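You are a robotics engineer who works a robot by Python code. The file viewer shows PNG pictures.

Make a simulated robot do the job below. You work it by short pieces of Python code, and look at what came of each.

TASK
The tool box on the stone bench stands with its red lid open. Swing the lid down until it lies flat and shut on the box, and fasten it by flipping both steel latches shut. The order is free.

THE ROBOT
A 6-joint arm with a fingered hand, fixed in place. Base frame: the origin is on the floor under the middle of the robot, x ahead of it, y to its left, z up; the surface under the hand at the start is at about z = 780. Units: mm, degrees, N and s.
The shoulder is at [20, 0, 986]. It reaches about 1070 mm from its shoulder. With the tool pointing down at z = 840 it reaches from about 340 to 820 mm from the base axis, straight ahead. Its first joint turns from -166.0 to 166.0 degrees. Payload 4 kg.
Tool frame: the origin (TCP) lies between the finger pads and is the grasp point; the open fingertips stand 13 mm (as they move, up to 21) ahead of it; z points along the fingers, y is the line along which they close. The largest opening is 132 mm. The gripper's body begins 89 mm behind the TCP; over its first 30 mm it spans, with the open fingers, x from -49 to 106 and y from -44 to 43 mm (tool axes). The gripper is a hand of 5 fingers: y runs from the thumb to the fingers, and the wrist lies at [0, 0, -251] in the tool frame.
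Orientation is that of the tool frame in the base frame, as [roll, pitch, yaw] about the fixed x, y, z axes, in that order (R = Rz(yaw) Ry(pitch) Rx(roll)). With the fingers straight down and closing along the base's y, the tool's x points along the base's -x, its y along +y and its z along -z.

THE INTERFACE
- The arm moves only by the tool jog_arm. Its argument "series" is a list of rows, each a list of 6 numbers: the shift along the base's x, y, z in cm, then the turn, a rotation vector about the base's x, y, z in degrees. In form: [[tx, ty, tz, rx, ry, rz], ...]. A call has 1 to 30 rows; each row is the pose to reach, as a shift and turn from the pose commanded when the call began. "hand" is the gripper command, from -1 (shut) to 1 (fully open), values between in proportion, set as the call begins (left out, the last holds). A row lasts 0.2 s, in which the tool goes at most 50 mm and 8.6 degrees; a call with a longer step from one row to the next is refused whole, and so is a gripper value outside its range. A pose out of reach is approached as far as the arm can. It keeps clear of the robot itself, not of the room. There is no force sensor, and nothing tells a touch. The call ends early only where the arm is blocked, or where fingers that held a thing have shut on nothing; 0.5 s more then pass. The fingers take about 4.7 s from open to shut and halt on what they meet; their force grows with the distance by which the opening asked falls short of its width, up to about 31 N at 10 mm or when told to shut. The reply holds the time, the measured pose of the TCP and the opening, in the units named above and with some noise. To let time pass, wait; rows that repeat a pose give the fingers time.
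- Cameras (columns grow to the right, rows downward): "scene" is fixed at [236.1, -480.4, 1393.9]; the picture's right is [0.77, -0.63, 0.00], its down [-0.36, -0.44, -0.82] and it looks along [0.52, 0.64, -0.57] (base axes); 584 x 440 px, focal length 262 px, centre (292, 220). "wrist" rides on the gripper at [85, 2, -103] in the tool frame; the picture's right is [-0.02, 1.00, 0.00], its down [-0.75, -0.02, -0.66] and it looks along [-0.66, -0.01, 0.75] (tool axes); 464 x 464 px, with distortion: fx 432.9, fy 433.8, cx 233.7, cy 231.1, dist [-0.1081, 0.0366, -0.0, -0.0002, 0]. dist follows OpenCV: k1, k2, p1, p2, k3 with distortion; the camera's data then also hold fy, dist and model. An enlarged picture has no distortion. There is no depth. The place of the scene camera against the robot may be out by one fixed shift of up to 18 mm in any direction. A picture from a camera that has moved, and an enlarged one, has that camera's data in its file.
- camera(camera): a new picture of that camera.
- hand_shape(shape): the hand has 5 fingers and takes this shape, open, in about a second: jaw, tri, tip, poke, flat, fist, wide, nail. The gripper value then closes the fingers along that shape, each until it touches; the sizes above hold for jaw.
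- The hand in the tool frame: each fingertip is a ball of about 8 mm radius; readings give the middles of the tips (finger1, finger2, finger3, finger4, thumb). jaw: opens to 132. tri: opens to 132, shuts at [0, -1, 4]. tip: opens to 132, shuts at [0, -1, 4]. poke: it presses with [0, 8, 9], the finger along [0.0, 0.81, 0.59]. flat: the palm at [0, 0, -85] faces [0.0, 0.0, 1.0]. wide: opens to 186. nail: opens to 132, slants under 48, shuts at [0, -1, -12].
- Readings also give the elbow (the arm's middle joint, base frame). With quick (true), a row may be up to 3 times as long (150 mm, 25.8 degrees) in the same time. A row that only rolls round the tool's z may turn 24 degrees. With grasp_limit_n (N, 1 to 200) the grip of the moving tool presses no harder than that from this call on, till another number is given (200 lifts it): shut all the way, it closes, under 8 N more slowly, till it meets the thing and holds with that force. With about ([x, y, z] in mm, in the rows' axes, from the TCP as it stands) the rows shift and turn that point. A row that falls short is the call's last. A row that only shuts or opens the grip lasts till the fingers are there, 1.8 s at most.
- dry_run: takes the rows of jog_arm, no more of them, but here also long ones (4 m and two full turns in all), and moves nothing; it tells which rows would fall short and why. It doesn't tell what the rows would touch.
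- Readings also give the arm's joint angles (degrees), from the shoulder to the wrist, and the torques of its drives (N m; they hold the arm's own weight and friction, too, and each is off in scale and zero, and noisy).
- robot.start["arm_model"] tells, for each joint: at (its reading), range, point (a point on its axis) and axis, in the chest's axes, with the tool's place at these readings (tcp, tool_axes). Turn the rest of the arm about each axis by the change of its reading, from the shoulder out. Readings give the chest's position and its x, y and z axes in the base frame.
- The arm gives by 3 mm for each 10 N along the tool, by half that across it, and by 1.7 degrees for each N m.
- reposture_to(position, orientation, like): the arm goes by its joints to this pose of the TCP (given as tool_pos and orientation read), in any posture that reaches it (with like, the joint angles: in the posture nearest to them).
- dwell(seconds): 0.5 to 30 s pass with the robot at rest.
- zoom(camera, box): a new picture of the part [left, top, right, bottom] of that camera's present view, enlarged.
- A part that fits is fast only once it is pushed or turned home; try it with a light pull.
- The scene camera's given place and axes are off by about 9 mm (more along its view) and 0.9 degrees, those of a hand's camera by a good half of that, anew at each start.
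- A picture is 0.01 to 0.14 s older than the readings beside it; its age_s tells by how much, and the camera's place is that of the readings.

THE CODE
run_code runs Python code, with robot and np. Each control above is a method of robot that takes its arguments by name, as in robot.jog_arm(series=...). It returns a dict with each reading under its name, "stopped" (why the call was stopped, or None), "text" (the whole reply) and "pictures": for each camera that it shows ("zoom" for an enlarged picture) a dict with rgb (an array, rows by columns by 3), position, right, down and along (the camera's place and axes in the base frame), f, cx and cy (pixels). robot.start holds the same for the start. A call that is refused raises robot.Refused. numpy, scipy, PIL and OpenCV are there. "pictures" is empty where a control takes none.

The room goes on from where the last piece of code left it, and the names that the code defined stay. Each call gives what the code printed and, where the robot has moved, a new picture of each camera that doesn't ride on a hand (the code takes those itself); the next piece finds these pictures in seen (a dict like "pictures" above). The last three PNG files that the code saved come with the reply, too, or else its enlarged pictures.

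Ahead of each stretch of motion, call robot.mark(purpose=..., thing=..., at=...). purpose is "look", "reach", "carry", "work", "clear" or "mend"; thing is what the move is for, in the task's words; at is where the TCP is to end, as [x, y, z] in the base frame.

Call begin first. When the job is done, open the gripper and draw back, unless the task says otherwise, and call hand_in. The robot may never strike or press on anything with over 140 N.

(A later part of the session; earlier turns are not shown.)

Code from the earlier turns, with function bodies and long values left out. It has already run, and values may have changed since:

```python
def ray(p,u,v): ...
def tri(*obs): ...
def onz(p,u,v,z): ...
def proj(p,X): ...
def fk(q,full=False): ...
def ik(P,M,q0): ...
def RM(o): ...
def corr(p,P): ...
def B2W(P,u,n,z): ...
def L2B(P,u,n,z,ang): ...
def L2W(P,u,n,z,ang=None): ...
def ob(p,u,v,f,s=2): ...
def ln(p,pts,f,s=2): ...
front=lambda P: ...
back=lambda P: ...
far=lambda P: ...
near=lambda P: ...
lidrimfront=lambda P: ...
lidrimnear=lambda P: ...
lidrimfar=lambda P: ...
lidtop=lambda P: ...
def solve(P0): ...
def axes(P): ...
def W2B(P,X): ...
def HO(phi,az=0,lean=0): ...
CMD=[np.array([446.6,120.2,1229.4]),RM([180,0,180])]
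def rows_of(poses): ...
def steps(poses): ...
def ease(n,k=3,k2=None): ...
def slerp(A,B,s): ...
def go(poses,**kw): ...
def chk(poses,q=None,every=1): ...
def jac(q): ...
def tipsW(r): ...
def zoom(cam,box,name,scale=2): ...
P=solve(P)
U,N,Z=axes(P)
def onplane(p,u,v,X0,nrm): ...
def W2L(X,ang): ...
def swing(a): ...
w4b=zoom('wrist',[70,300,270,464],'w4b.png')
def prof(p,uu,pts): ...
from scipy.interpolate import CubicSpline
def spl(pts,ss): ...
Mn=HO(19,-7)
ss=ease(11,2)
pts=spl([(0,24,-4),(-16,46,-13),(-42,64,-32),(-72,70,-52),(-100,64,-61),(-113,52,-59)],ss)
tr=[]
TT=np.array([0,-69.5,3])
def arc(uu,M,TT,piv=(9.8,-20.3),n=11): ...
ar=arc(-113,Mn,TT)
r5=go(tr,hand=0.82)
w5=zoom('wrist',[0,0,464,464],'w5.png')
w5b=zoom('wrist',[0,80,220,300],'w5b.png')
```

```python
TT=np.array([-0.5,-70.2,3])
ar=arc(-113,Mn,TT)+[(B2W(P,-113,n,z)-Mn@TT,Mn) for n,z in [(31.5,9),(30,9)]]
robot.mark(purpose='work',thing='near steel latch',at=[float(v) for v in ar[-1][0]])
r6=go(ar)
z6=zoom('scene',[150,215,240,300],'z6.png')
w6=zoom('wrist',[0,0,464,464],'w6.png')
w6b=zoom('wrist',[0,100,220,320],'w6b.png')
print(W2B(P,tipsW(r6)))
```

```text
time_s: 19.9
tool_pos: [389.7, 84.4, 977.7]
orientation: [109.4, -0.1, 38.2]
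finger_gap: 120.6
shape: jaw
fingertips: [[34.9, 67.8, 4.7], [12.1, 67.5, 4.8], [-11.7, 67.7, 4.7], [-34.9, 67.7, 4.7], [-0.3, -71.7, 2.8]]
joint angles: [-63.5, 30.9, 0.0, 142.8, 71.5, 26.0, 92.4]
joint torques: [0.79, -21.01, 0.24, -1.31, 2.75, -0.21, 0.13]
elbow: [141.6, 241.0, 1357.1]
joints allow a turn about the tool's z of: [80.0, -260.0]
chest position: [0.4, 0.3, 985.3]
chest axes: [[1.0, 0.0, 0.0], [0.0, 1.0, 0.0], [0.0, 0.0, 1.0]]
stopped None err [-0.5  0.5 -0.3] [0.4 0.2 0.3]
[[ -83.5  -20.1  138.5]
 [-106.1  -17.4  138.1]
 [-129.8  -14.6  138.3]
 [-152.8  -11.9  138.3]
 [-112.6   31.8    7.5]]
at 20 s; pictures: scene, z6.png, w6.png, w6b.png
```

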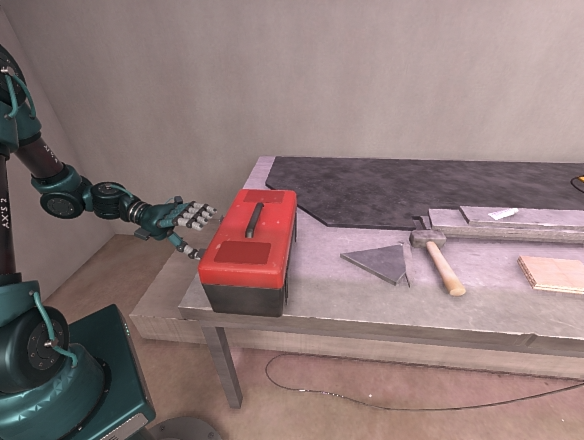

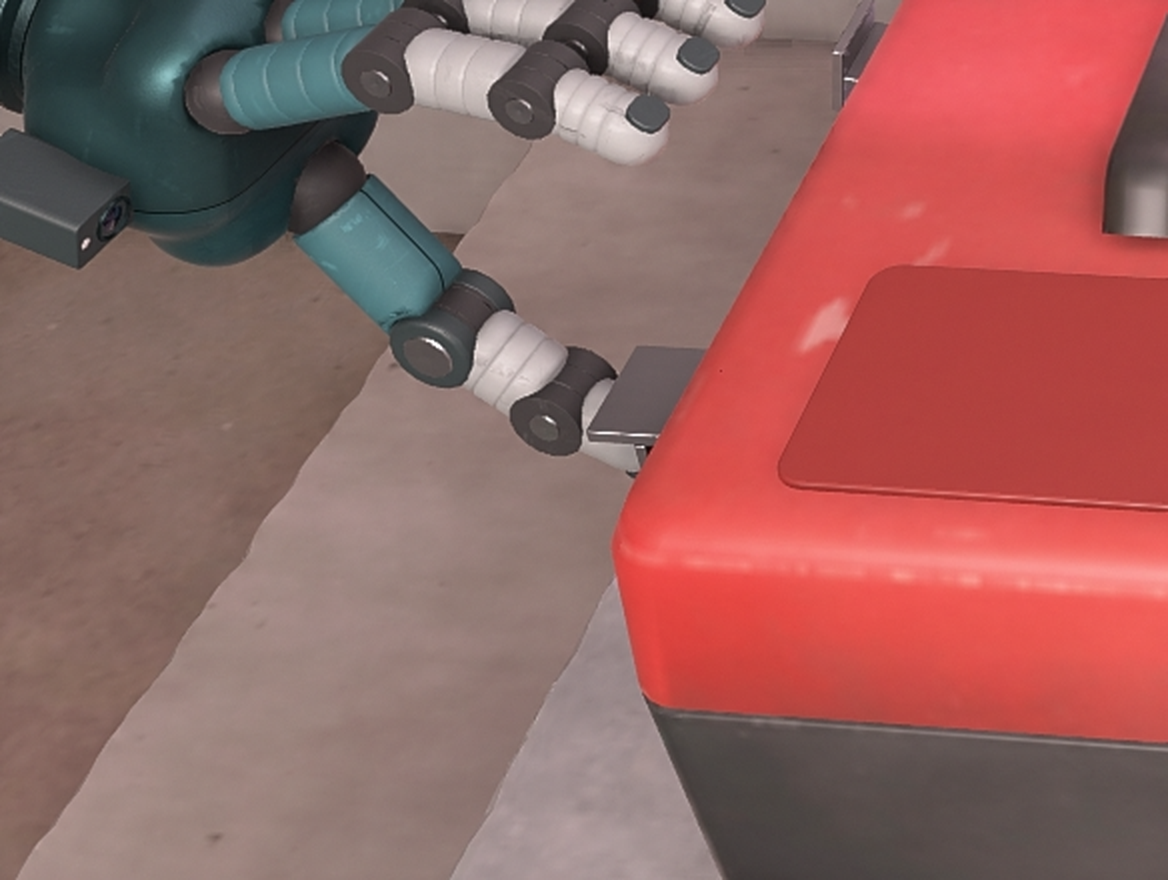

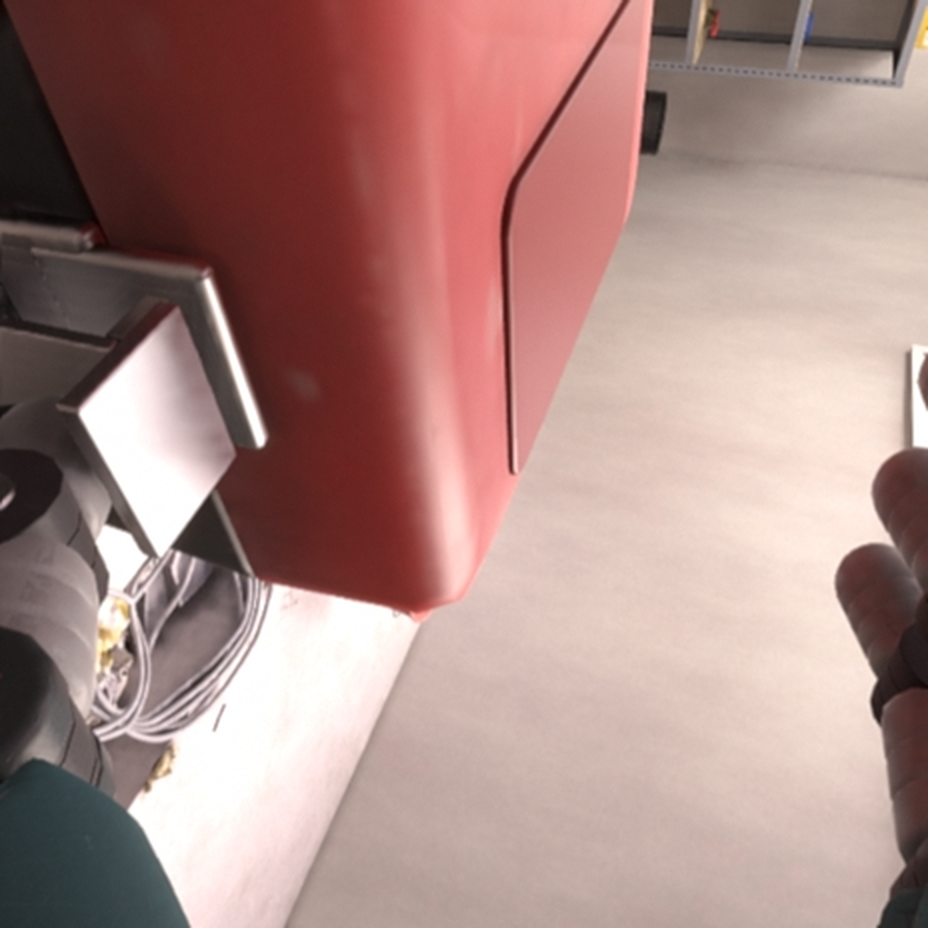

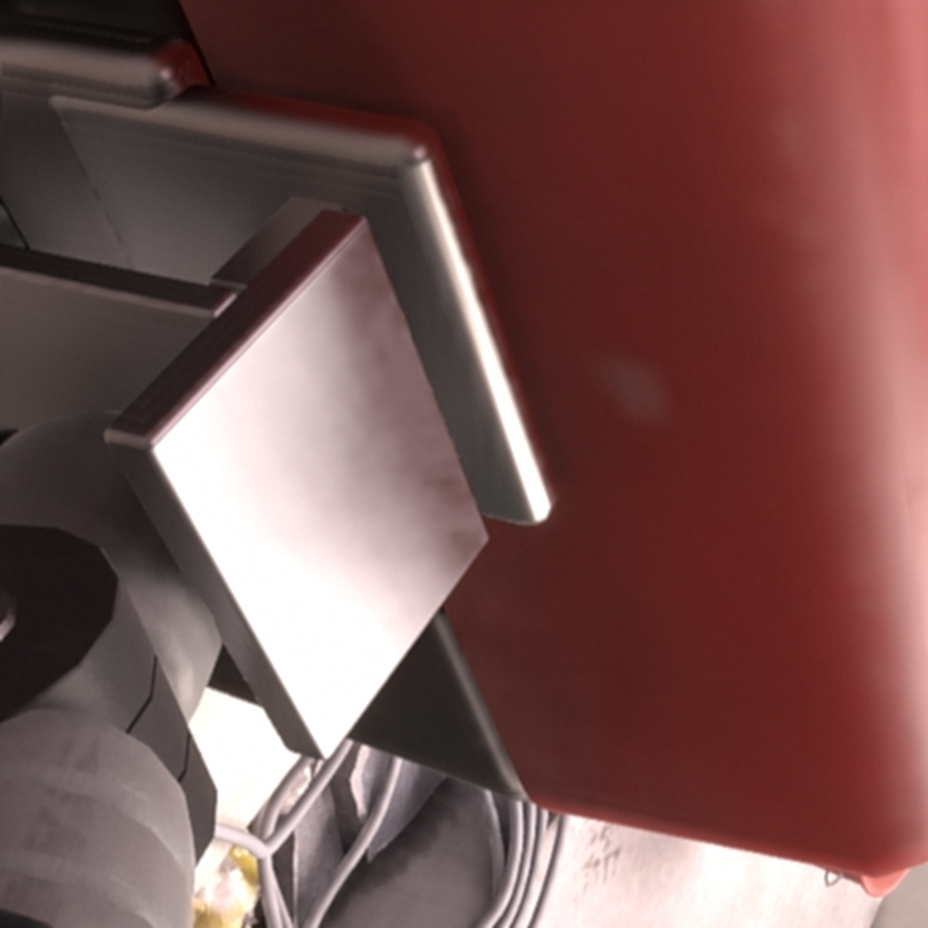

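```python
prof(w6b,-P['lu']+P['lw'],[('flap outer a',(2,270)),('flap outer b',(215,314)),('flap inner a',(2,245)),('flap inner b',(236,292)),('tab in',(106,436)),('tab out',(152,443)),('hook top',(364,217)),('hook bot',(326,210))])
prof(w6b,-P['lu']-P['lw'],[('tab out',(325,757)),('hook top',(488,538))])
prof(w6b,-P['lu']+P['kw'],[('keeper tip bot',(213,278)),('keeper root bot',(292,199))])
```

```text
flap outer a [-96.3  21.5  -0.5]
flap outer b [-96.3  21.5  18.1]
flap inner a [-96.3  19.1  -2.6]
flap inner b [-96.3  19.   18.1]
tab in [-96.3  34.   18.8]
tab out [-96.3  33.7  22.2]
hook top [-96.3   9.   22. ]
hook bot [-96.3   9.   18.7]
tab out [-129.7   34.1   22.4]
hook top [-129.7    9.6   22.6]
keeper tip bot [-99.   15.5  12.2]
keeper root bot [-99.    5.5  12.2]
at 20 s; pictures: none, as the robot has not moved
```

```python
Mf=HO(20,4)
ss=np.r_[0.012,0.012+0.988*ease(12,3,3)]
pts=spl([(-113,30,9),(-112.5,36,2),(-98,52,-11),(-20,64,-37),(50,66,-55),(95,61,-61),(113,52,-59)],ss)
tr2=[]
for s,b in zip(ss,pts):
    M=slerp(Mn,Mf,s);X=B2W(P,*b)-M@TT;tr2.append((X,M))
    print(b,W2B(P,X+M@[35,68,5]),W2B(P,X+M@[-35,68,5]))
ar2=arc(113,Mf,TT)+[(B2W(P,113,n,z)-Mf@TT,Mf) for n,z in [(31.5,9),(30,9)]]
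chk(tr2+ar2,every=3)
print(steps(tr2),robot.dry_run(series=rows_of(tr2+ar2))['text'])
```

```text
[-113.    32.     6.6] [-83.4 -18.8 136.6] [-152.9  -10.5  136.6]
[-112.3   36.6    1.4] [-82.4 -14.2 131.4] [-152.    -6.2  131.4]
[-105.7   45.9   -6.5] [-75.3  -4.6 123.4] [-144.9    2.6  123.4]
[-89.1  56.9 -15.2] [-57.8   6.6 114.7] [-127.6   12.8  114.7]
[-63.4  63.3 -24.6] [-31.2  13.5 105.1] [-101.    18.2  105.2]
[-36.   64.2 -32.7] [-2.7 14.8 97. ] [-72.6  18.1  97. ]
[ -8.5  64.1 -40.1] [25.9 15.2 89.5] [-44.1  16.9  89.5]
[ 18.5  64.9 -47.3] [53.8 16.5 82.2] [-16.2  16.7  82.2]
[ 45.7  65.9 -54. ] [82.1 18.  75.4] [12.1 16.8 75.4]
[ 73.9  65.5 -59.6] [111.2  18.1  69.7] [41.3 15.5 69.7]
[ 94.2  61.3 -61. ] [132.3  14.3  68.2] [62.4 10.5 68.2]
[106.9  55.4 -59.9] [145.5   8.7  69.3] [75.6  4.2 69.3]
[113.  52. -59.] [151.8   5.4  70.2] [82.   0.6 70.2]
0 [388.8  85.3 975.6] [-63.9  31.6   0.  142.7  71.6  26.2  93. ] 0.0
3 [388.8 120.1 953.8] [-66.7  35.5   0.  139.5  71.   27.   94.2] 0.0
6 [442.  182.7 928.7] [-64.4  42.    0.  126.8  73.4  23.3  85.8] 0.0
9 [500.4 242.5 909.1] [-61.9  48.1   0.  112.6  75.2  19.8  75.9] 0.0
12 [538.3 261.  909.6] [-59.4  49.9   0.  105.9  75.3  17.3  69.9] 0.0
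15 [536.1 263.1 931.1] [-59.8  47.8   0.  105.5  76.2  18.2  67.5] 0.0
18 [538.  261.2 953.5] [-59.5  45.6   0.  105.1  77.   18.6  64.7] 0.0
21 [546.9 252.3 972.3] [-58.2  43.7   0.  104.8  77.1  17.9  62.2] 0.0
24 [552.7 246.5 977.6] [-57.3  43.1   0.  104.8  76.9  17.3  61.4] 0.0
25 [553.8 245.4 977.6] [-57.2  43.1   0.  104.8  76.8  17.2  61.4] 0.0
(np.float64(29.095830270180976), np.float64(1.212519913836392)) every row is in reach
fingertips at the last pose, as now bent (base frame): [[598.0, 253.0, 1040.0], [583.0, 235.0, 1040.0], [567.0, 217.0, 1040.0], [552.0, 200.0, 1040.0], [537.0, 259.0, 909.0]]
at 20 s; pictures: scene
```

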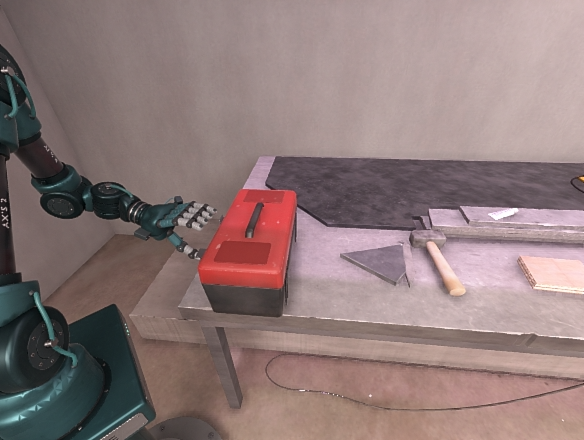

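```python
robot.mark(purpose='reach',thing='far steel latch',at=[float(v) for v in tr2[-1][0]])
r7=go(tr2)
z7=zoom('scene',[165,175,275,290],'z7.png')
w7=zoom('wrist',[0,0,464,464],'w7.png')
w7b=zoom('wrist',[0,80,220,300],'w7b.png')
print(W2B(P,tipsW(r7)))
```

```text
time_s: 23.1
tool_pos: [537.2, 259.3, 910.2]
orientation: [110.1, 0.1, 48.8]
finger_gap: 120.3
shape: jaw
fingertips: [[34.9, 67.8, 4.7], [12.1, 67.5, 4.8], [-11.7, 67.7, 4.7], [-34.9, 67.7, 4.7], [-0.3, -70.0, 3.4]]
joint angles: [-59.4, 49.7, 0.0, 106.2, 75.3, 17.4, 69.9]
joint torques: [-0.64, -30.78, 0.68, -4.66, 2.16, -0.66, 0.17]
elbow: [208.2, 322.6, 1247.0]
joints allow a turn about the tool's z of: [100.0, -240.0]
chest position: [0.4, 0.3, 985.3]
chest axes: [[1.0, 0.0, 0.0], [0.0, 1.0, 0.0], [0.0, 0.0, 1.0]]
stopped None err [-1.1 -1.7  0.6] [-0.   0.1 -0.1]
[[149.8   5.2  70.5]
 [127.1   3.6  70.3]
 [103.4   2.1  70.5]
 [ 80.2   0.5  70.6]
 [111.2  51.2 -58.4]]
at 23 s; pictures: scene, z7.png, w7.png, w7b.png
```

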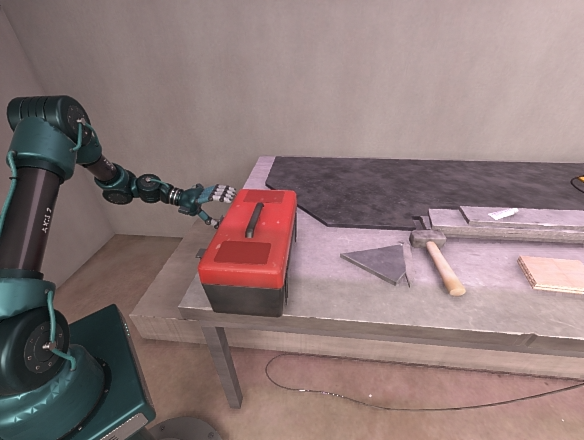

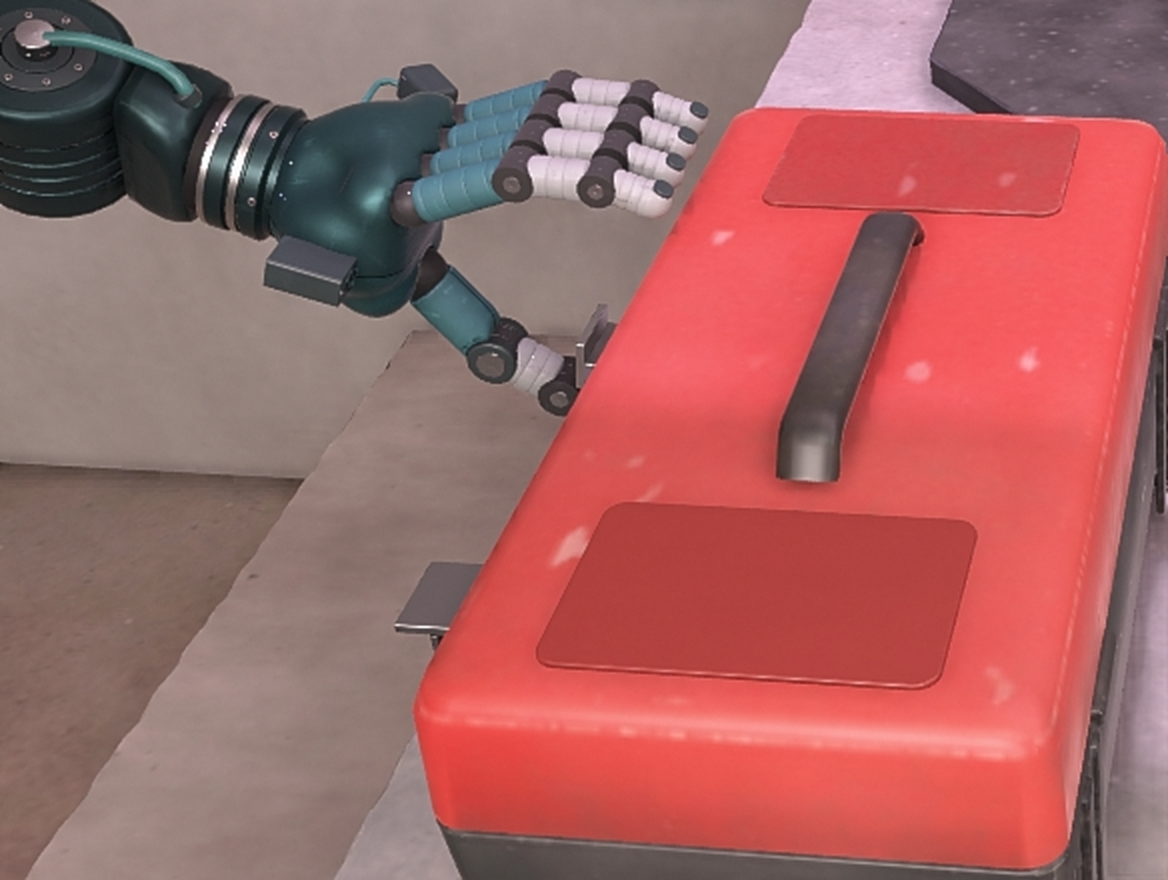

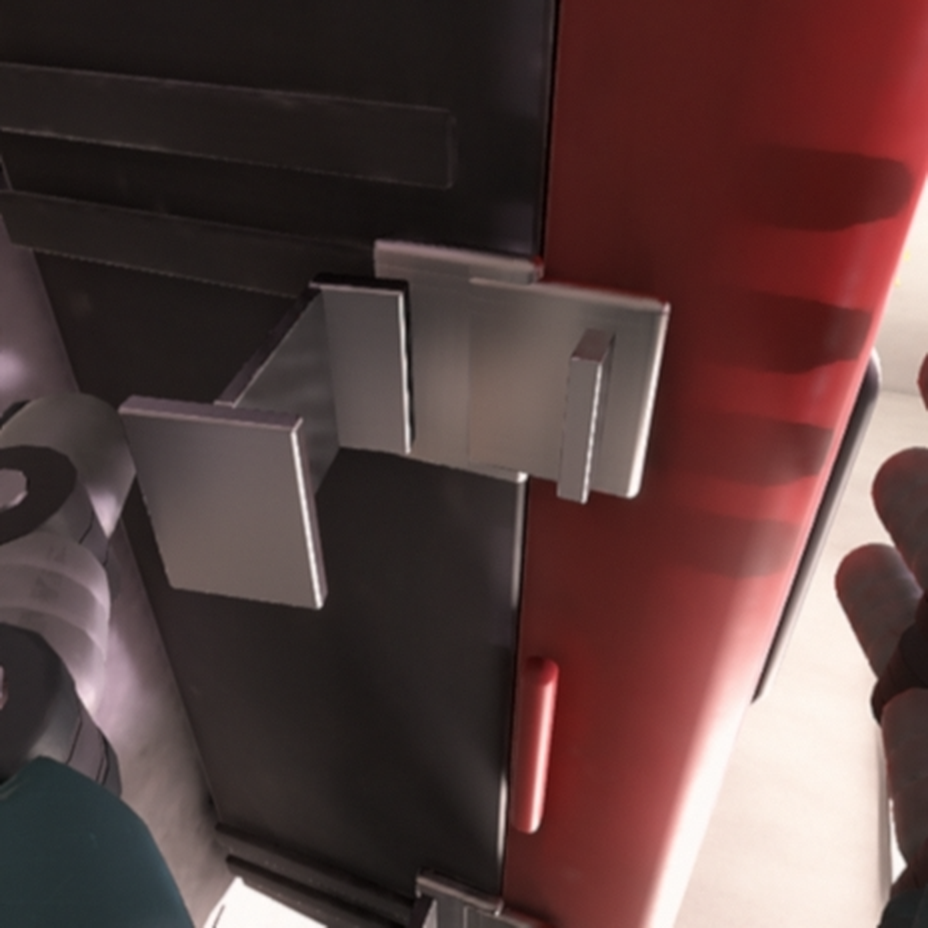

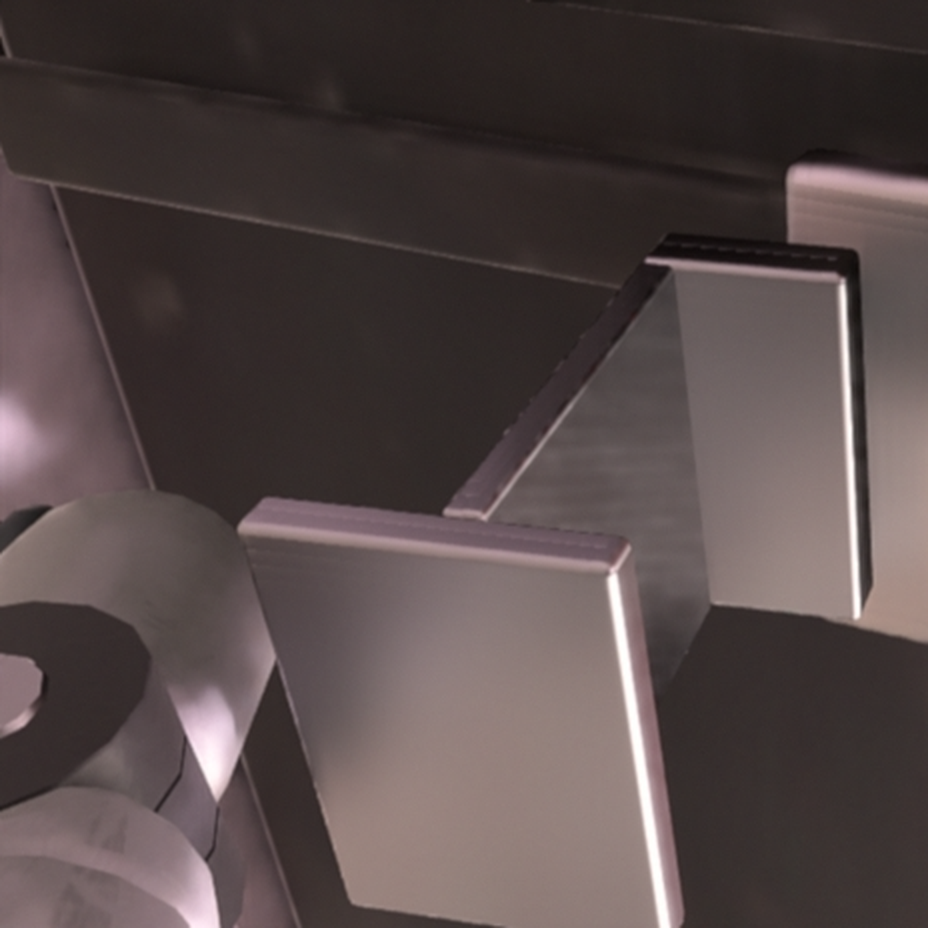

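```python
prof(w7b,P['lu']+P['lw'],[('leg top out',(841,279)),('root top',(674,268)),('tab in',(266,498)),('tab out',(238,529)),('hook top out',(612,572))])
tab=W2B(P,onplane(w7b,266,498,B2W(P,P['lu']+P['lw'],0,0),U));d=tab[1:]-[53.3,-39.0];print(d)
assert np.abs(d).max()<4
ar2=arc(113,Mf,TT,piv=(9.8+d[0],-20.3+d[1]))+[(B2W(P,113,n+d[0],z+d[1])-Mf@TT,Mf) for n,z in [(31.5,8.8),(30,8.8)]]
robot.mark(purpose='work',thing='far steel latch',at=[float(v) for v in ar2[-1][0]])
r8=go(ar2)
z8=zoom('scene',[165,165,275,290],'z8.png')
w8=zoom('wrist',[0,0,464,464],'w8.png')
w8b=zoom('wrist',[0,100,220,320],'w8b.png')
print(W2B(P,tipsW(r8)))
```

```text
leg top out [129.7  14.2 -17.3]
root top [129.7  17.2 -30.3]
tab in [129.7  55.9 -38.3]
tab out [129.7  59.4 -37.6]
hook top out [129.7  55.2 -13.7]
[2.6 0.7]
time_s: 26.2
tool_pos: [551.7, 247.1, 979.0]
orientation: [110.2, 0.0, 48.8]
finger_gap: 120.1
shape: jaw
fingertips: [[34.9, 67.8, 4.7], [12.1, 67.5, 4.8], [-11.7, 67.7, 4.7], [-34.9, 67.7, 4.7], [-0.3, -71.3, 3.2]]
joint angles: [-57.4, 43.0, 0.0, 104.7, 76.9, 17.6, 61.2]
joint torques: [-0.02, -29.94, 0.6, -5.71, 2.45, -1.09, 0.19]
elbow: [204.7, 285.3, 1290.0]
joints allow a turn about the tool's z of: [110.0, -230.0]
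chest position: [0.4, 0.3, 985.3]
chest axes: [[1.0, 0.0, 0.0], [0.0, 1.0, 0.0], [0.0, 0.0, 1.0]]
stopped None err [-0.2 -0.2  0.9] [ 0.1  0.2 -0.1]
[[151.4 -13.8 139.4]
 [128.7 -15.3 139. ]
 [104.9 -16.9 139.3]
 [ 81.8 -18.5 139.3]
 [112.9  33.1   9.3]]
at 26 s; pictures: scene, z8.png, w8.png, w8b.png
```

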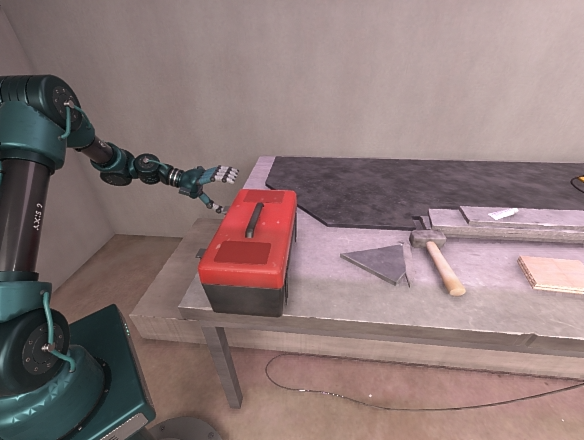

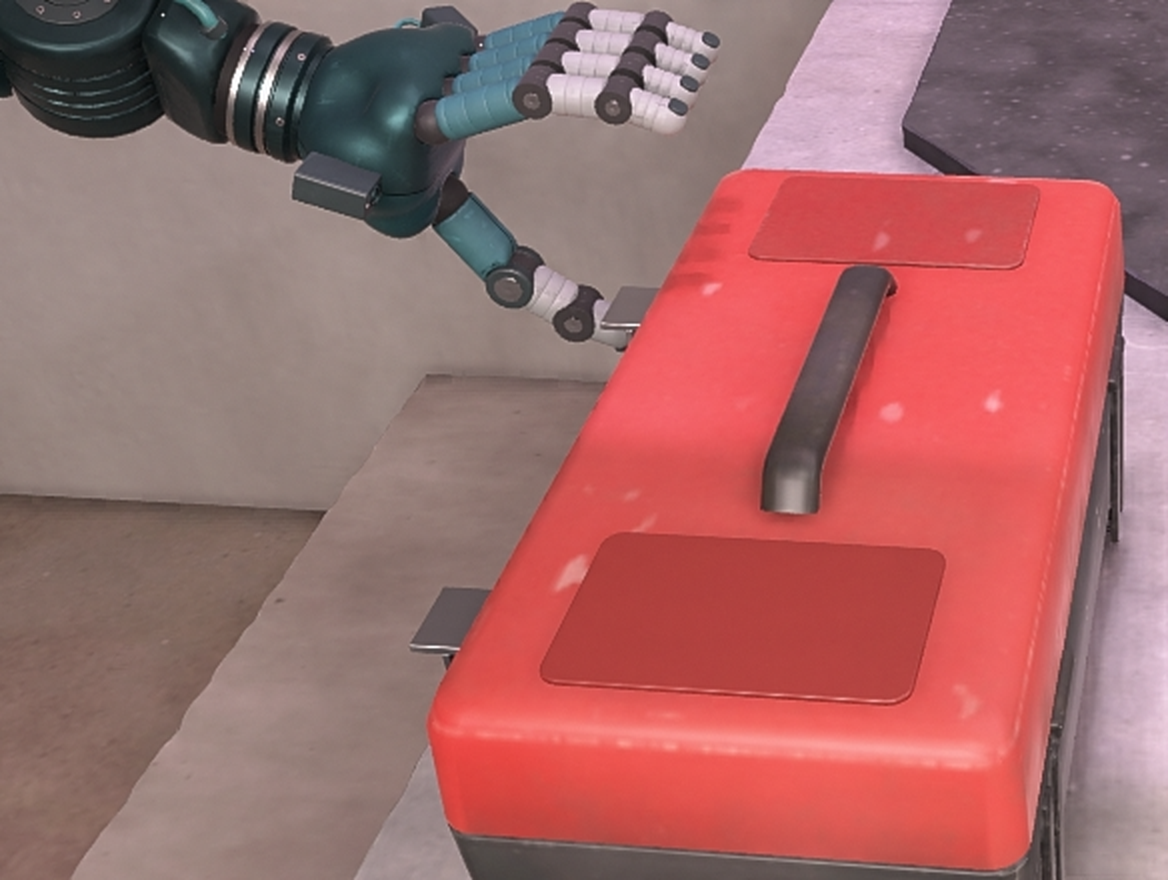

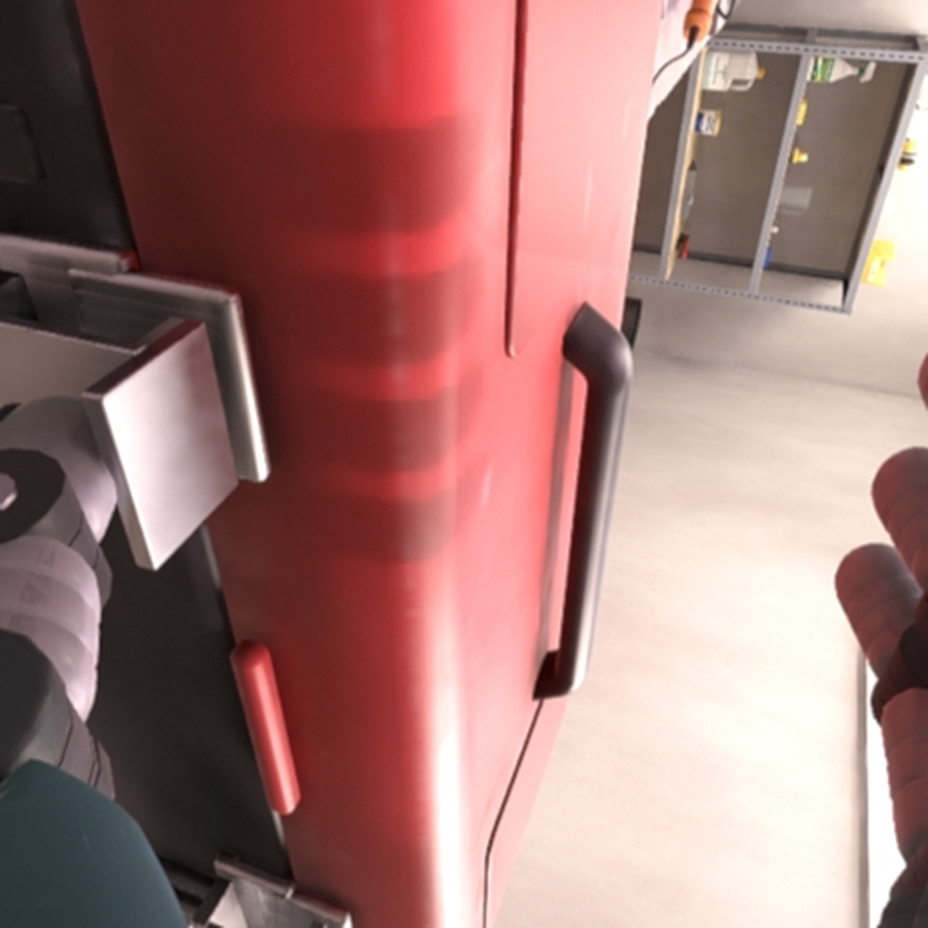

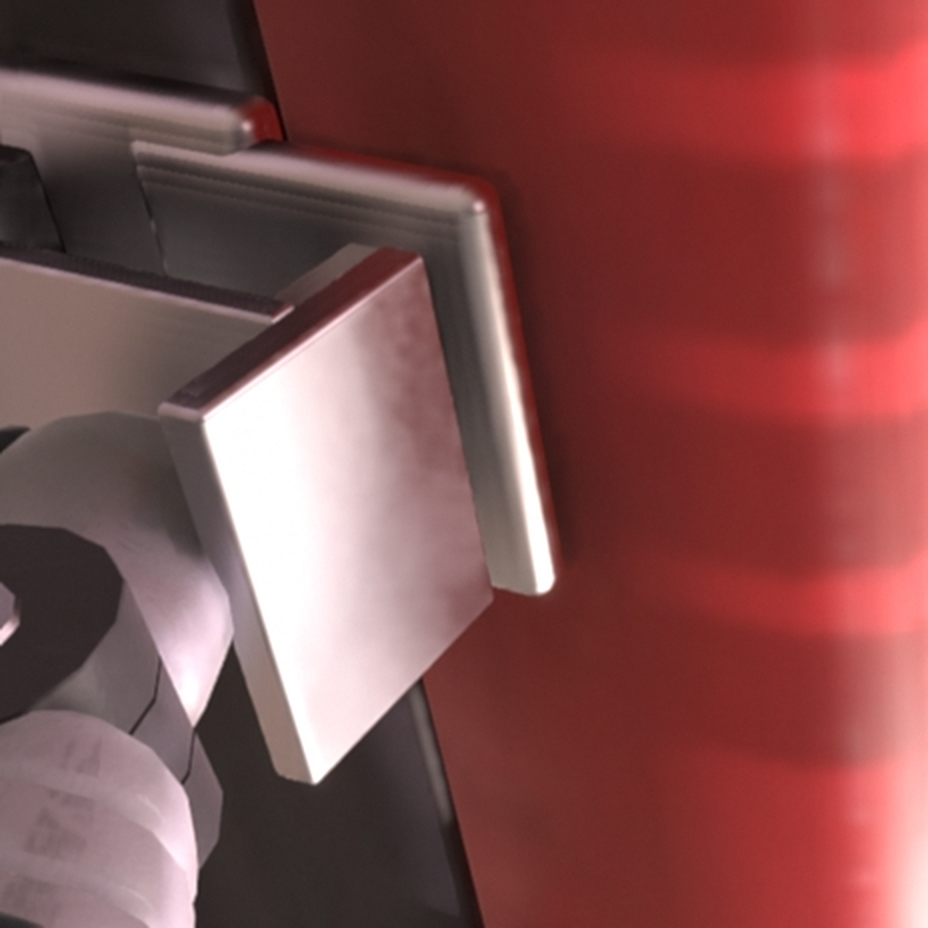

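```python
prof(w8b,P['lu']+P['lw'],[('flap outer a',(2,260)),('flap outer b',(272,320)),('tab out',(201,417)),('hook top',(422,257))])
a_=W2B(P,onplane(w8b,2,260,B2W(P,P['lu']+P['lw'],0,0),U));b_=W2B(P,onplane(w8b,272,320,B2W(P,P['lu']+P['lw'],0,0),U))
angl=np.degrees(np.arctan2(b_[2]-a_[2],b_[1]-a_[1]));print('flap angle',angl);assert angl>87
Me=HO(26,6)
ss=np.r_[0.03,0.03+0.97*ease(8,3,2)]
pts=spl([(113,32.6,9.5),(113,39,3),(113,60,2),(113,110,25),(113,165,65)],ss)
out=[]
for s,b in zip(ss,pts):
    M=slerp(Mf,Me,s);out.append((B2W(P,*b)-M@TT,M))
print(pts);chk(out,every=4)
dr=robot.dry_run(series=rows_of(out))['text'];print(dr);assert dr.startswith('every row')
robot.mark(purpose='clear',thing='tool box',at=[float(v) for v in out[-1][0]])
r9=go(out,hand=1)
z9=zoom('scene',[175,175,315,325],'z9.png')
w9=zoom('wrist',[0,0,464,464],'w9.png')
z9b=zoom('scene',[180,195,260,270],'z9b.png')
```

```text
flap outer a [129.7  23.5  -3.9]
flap outer b [129.7  23.6  20.6]
tab out [129.7  35.6  24.5]
hook top [129.7  11.8  24.9]
flap angle 89.6867699164751
[[113.   35.7   5.9]
 [113.   40.9   2. ]
 [113.   54.3   0.9]
 [113.   75.    6.5]
 [113.   99.1  18.2]
 [113.  121.5  32.7]
 [113.  143.3  48.5]
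 [113.  157.8  59.5]
 [113.  165.   65. ]]
0 [550.  249.3 974.5] [-57.7  43.3   0.  104.9  76.8  17.6  61.8] 0.0
4 [507.7 292.5 985.7] [-63.6  41.8   0.  102.9  78.   23.8  60.1] 0.0
8 [ 464.3  337.2 1031.1] [-69.4  38.6   0.   96.8  82.5  30.7  51.8] 0.0
every row is in reach
fingertips at the last pose, as now bent (base frame): [[513.0, 342.0, 1090.0], [499.0, 324.0, 1090.0], [483.0, 306.0, 1090.0], [469.0, 288.0, 1090.0], [442.0, 355.0, 965.0]]
time_s: 28.4
tool_pos: [463.4, 336.1, 1029.7]
orientation: [116.3, 0.0, 50.7]
finger_gap: 132.2
shape: jaw
fingertips: [[34.4, 73.7, 5.0], [11.4, 73.7, 4.8], [-12.2, 74.4, 5.2], [-35.2, 74.2, 5.2], [0.2, -76.6, 3.4]]
joint angles: [-69.5, 38.4, 0.0, 97.4, 82.2, 30.9, 52.5]
joint torques: [-1.44, -28.04, 0.36, -6.75, 1.9, -0.83, 0.14]
elbow: [130.1, 295.5, 1319.1]
joints allow a turn about the tool's z of: [120.0, -220.0]
chest position: [0.4, 0.3, 985.3]
chest axes: [[1.0, 0.0, 0.0], [0.0, 1.0, 0.0], [0.0, 0.0, 1.0]]
stopped None err [-0.9 -1.1 -1.4] [ 0.2  0.2 -0.2]
at 28 s; pictures: scene, z9.png, w9.png, z9b.png
```

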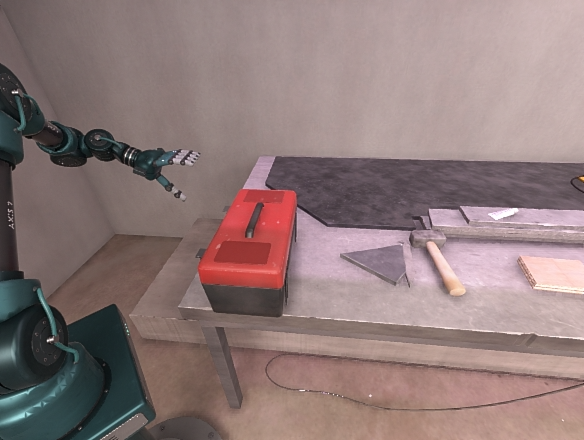

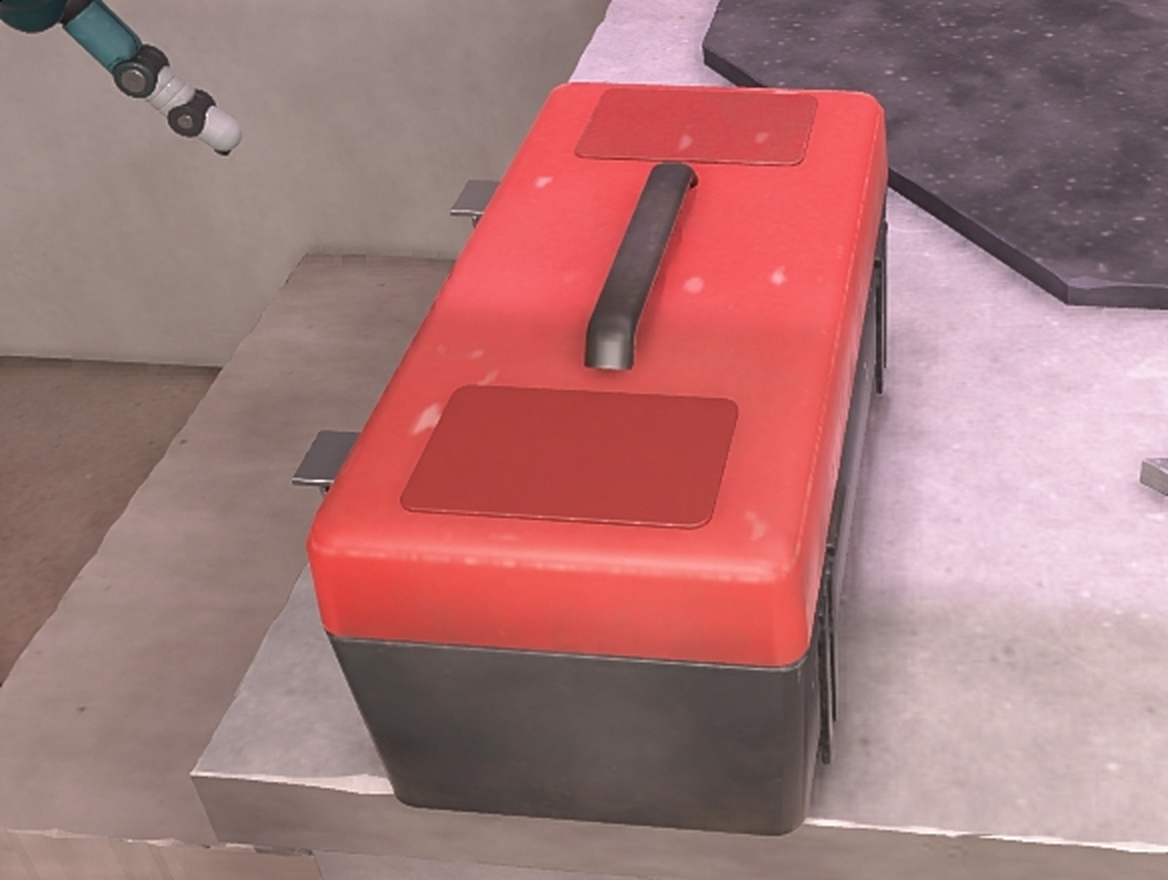

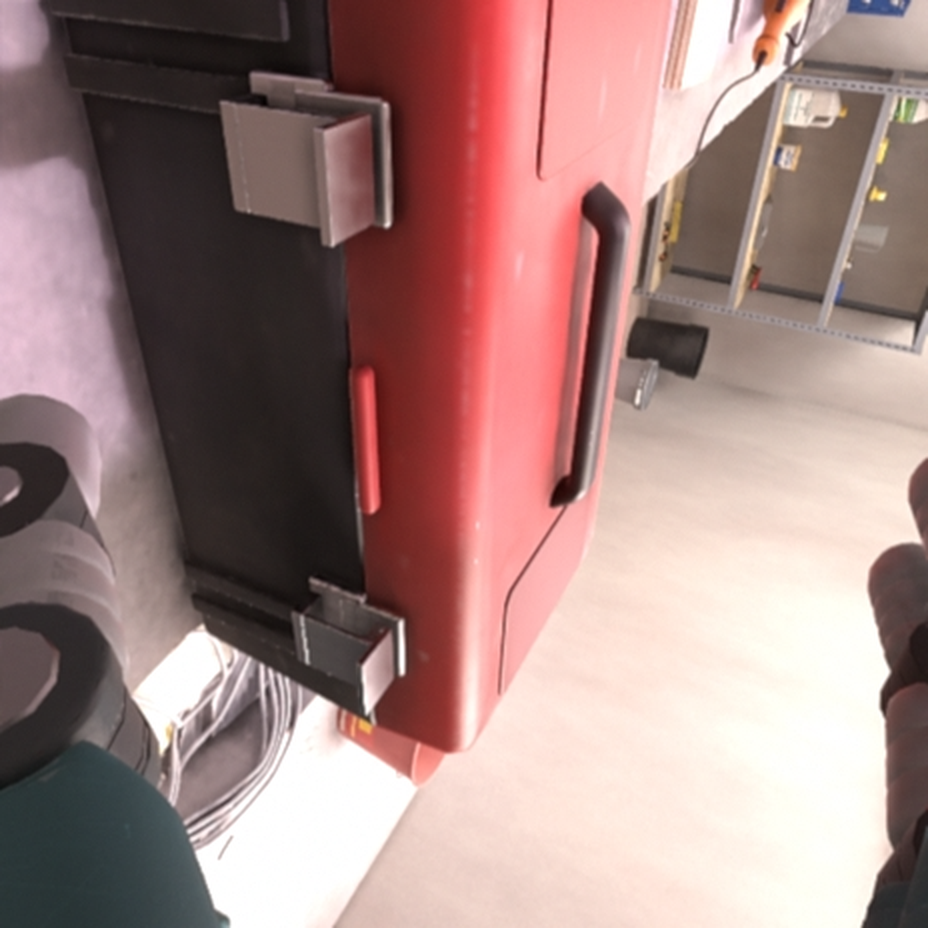

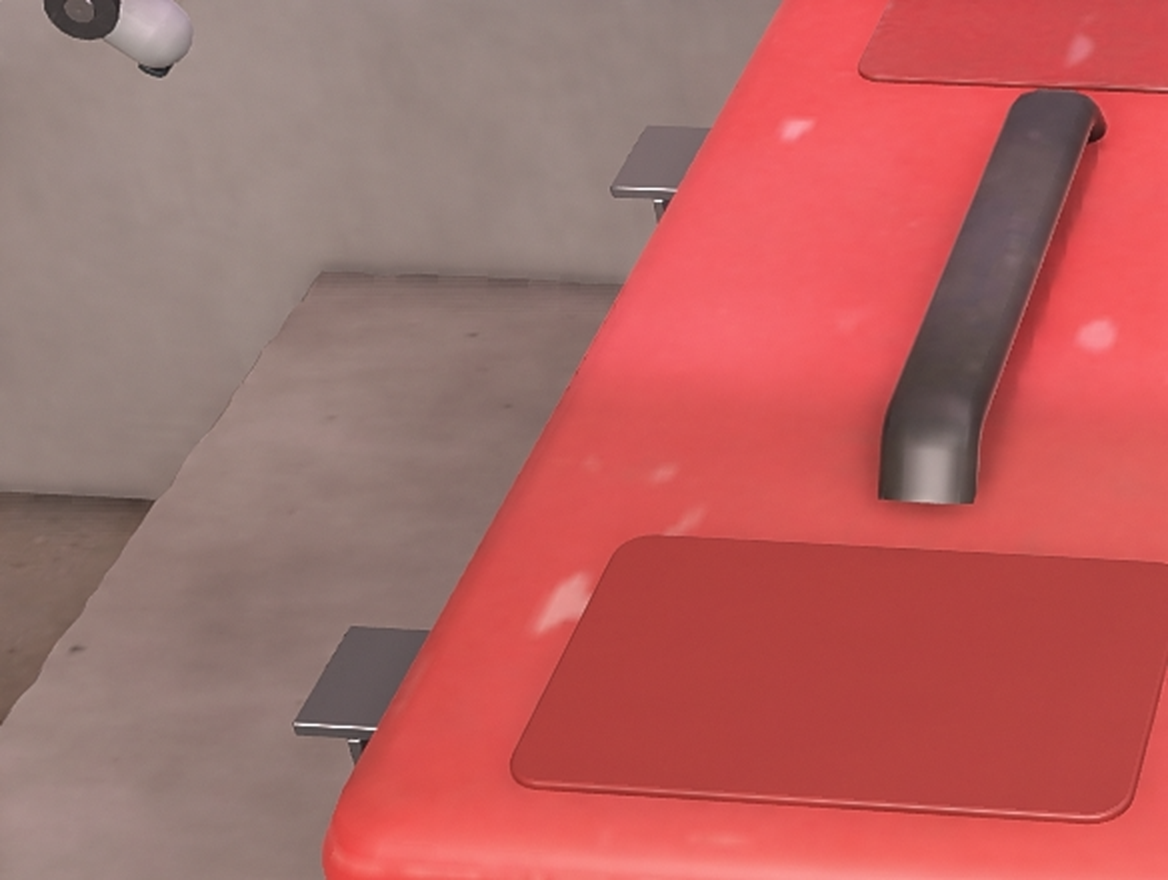

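```python
prof(z6,-P['lu']-P['lw'],[('near pressed',(588,432))]);prof(z9b,-P['lu']-P['lw'],[('near now',(294,724))])
prof(z8,P['lu']-P['lw'],[('far pressed',(602,324))]);prof(z9b,P['lu']-P['lw'],[('far now',(611,189))])
prof(w9,P['lu']+P['lw'],[('far root',(222,102)),('far top',(335,117))])
prof(w9,-P['lu']+P['lw'],[('near root',(293,612)),('near top',(372,645))])
```

```text
near pressed [-129.7   34.    21.5]
near now [-129.7   34.3   21.6]
far pressed [96.3 33.9 21. ]
far now [96.3 34.9 20.6]
far root [129.7  26.8 -19.6]
far top [129.7  24.   19.7]
near root [-96.3  22.4 -23.4]
near top [-96.3  22.4  20.2]
at 28 s; pictures: none, as the robot has not moved
```

```python
wa=zoom('wrist',[100,25,210,135],'wa.png');wb=zoom('wrist',[135,280,220,365],'wb.png')
```

```text
at 28 s; pictures: wa.png, wb.png
```

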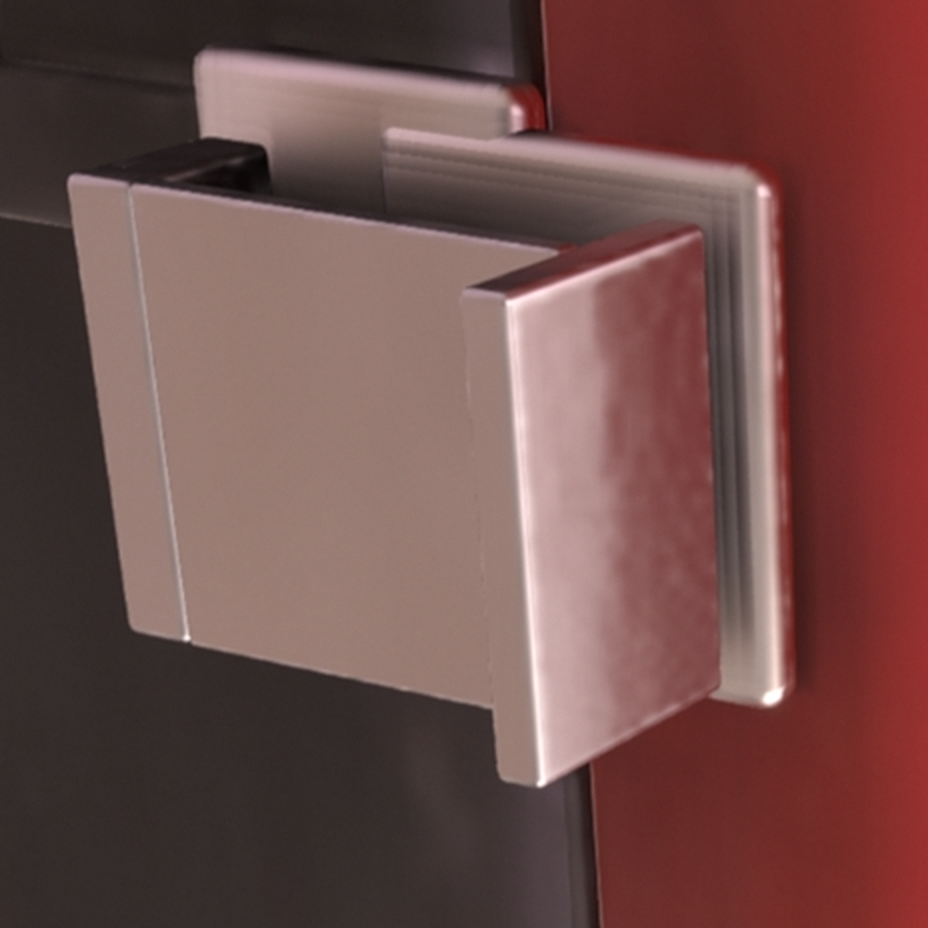

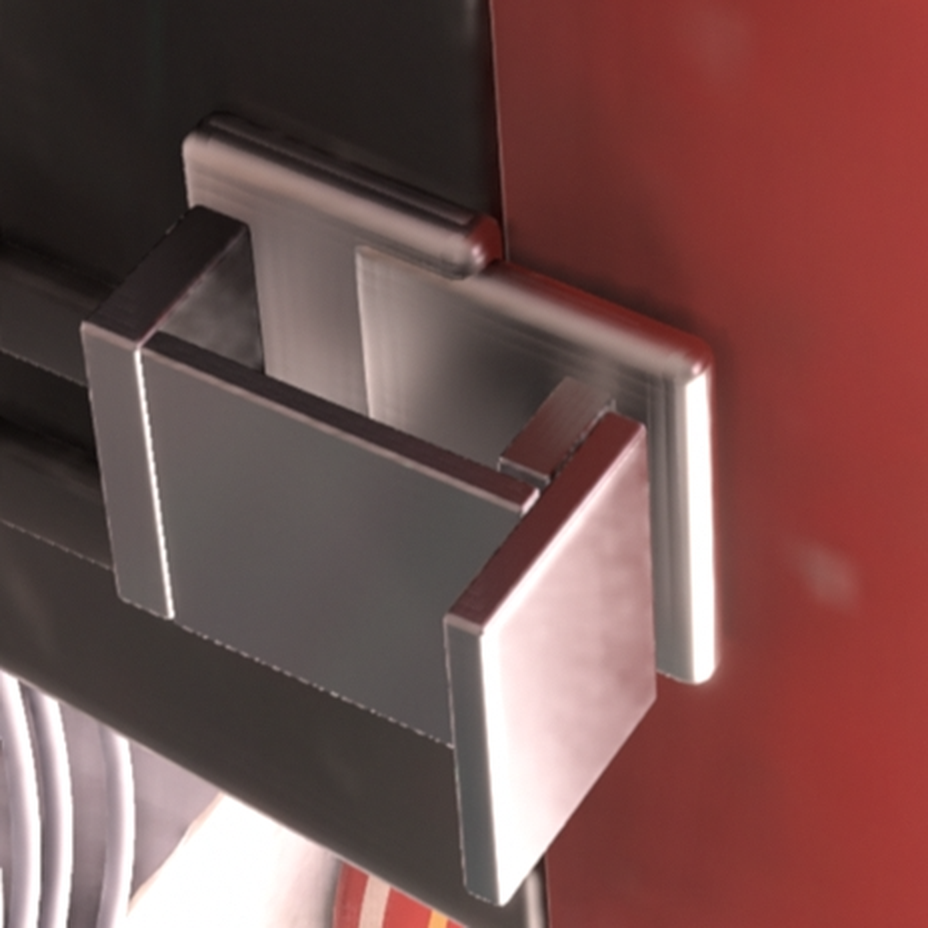

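Request:
hand_in()

```text
Handed in.
```

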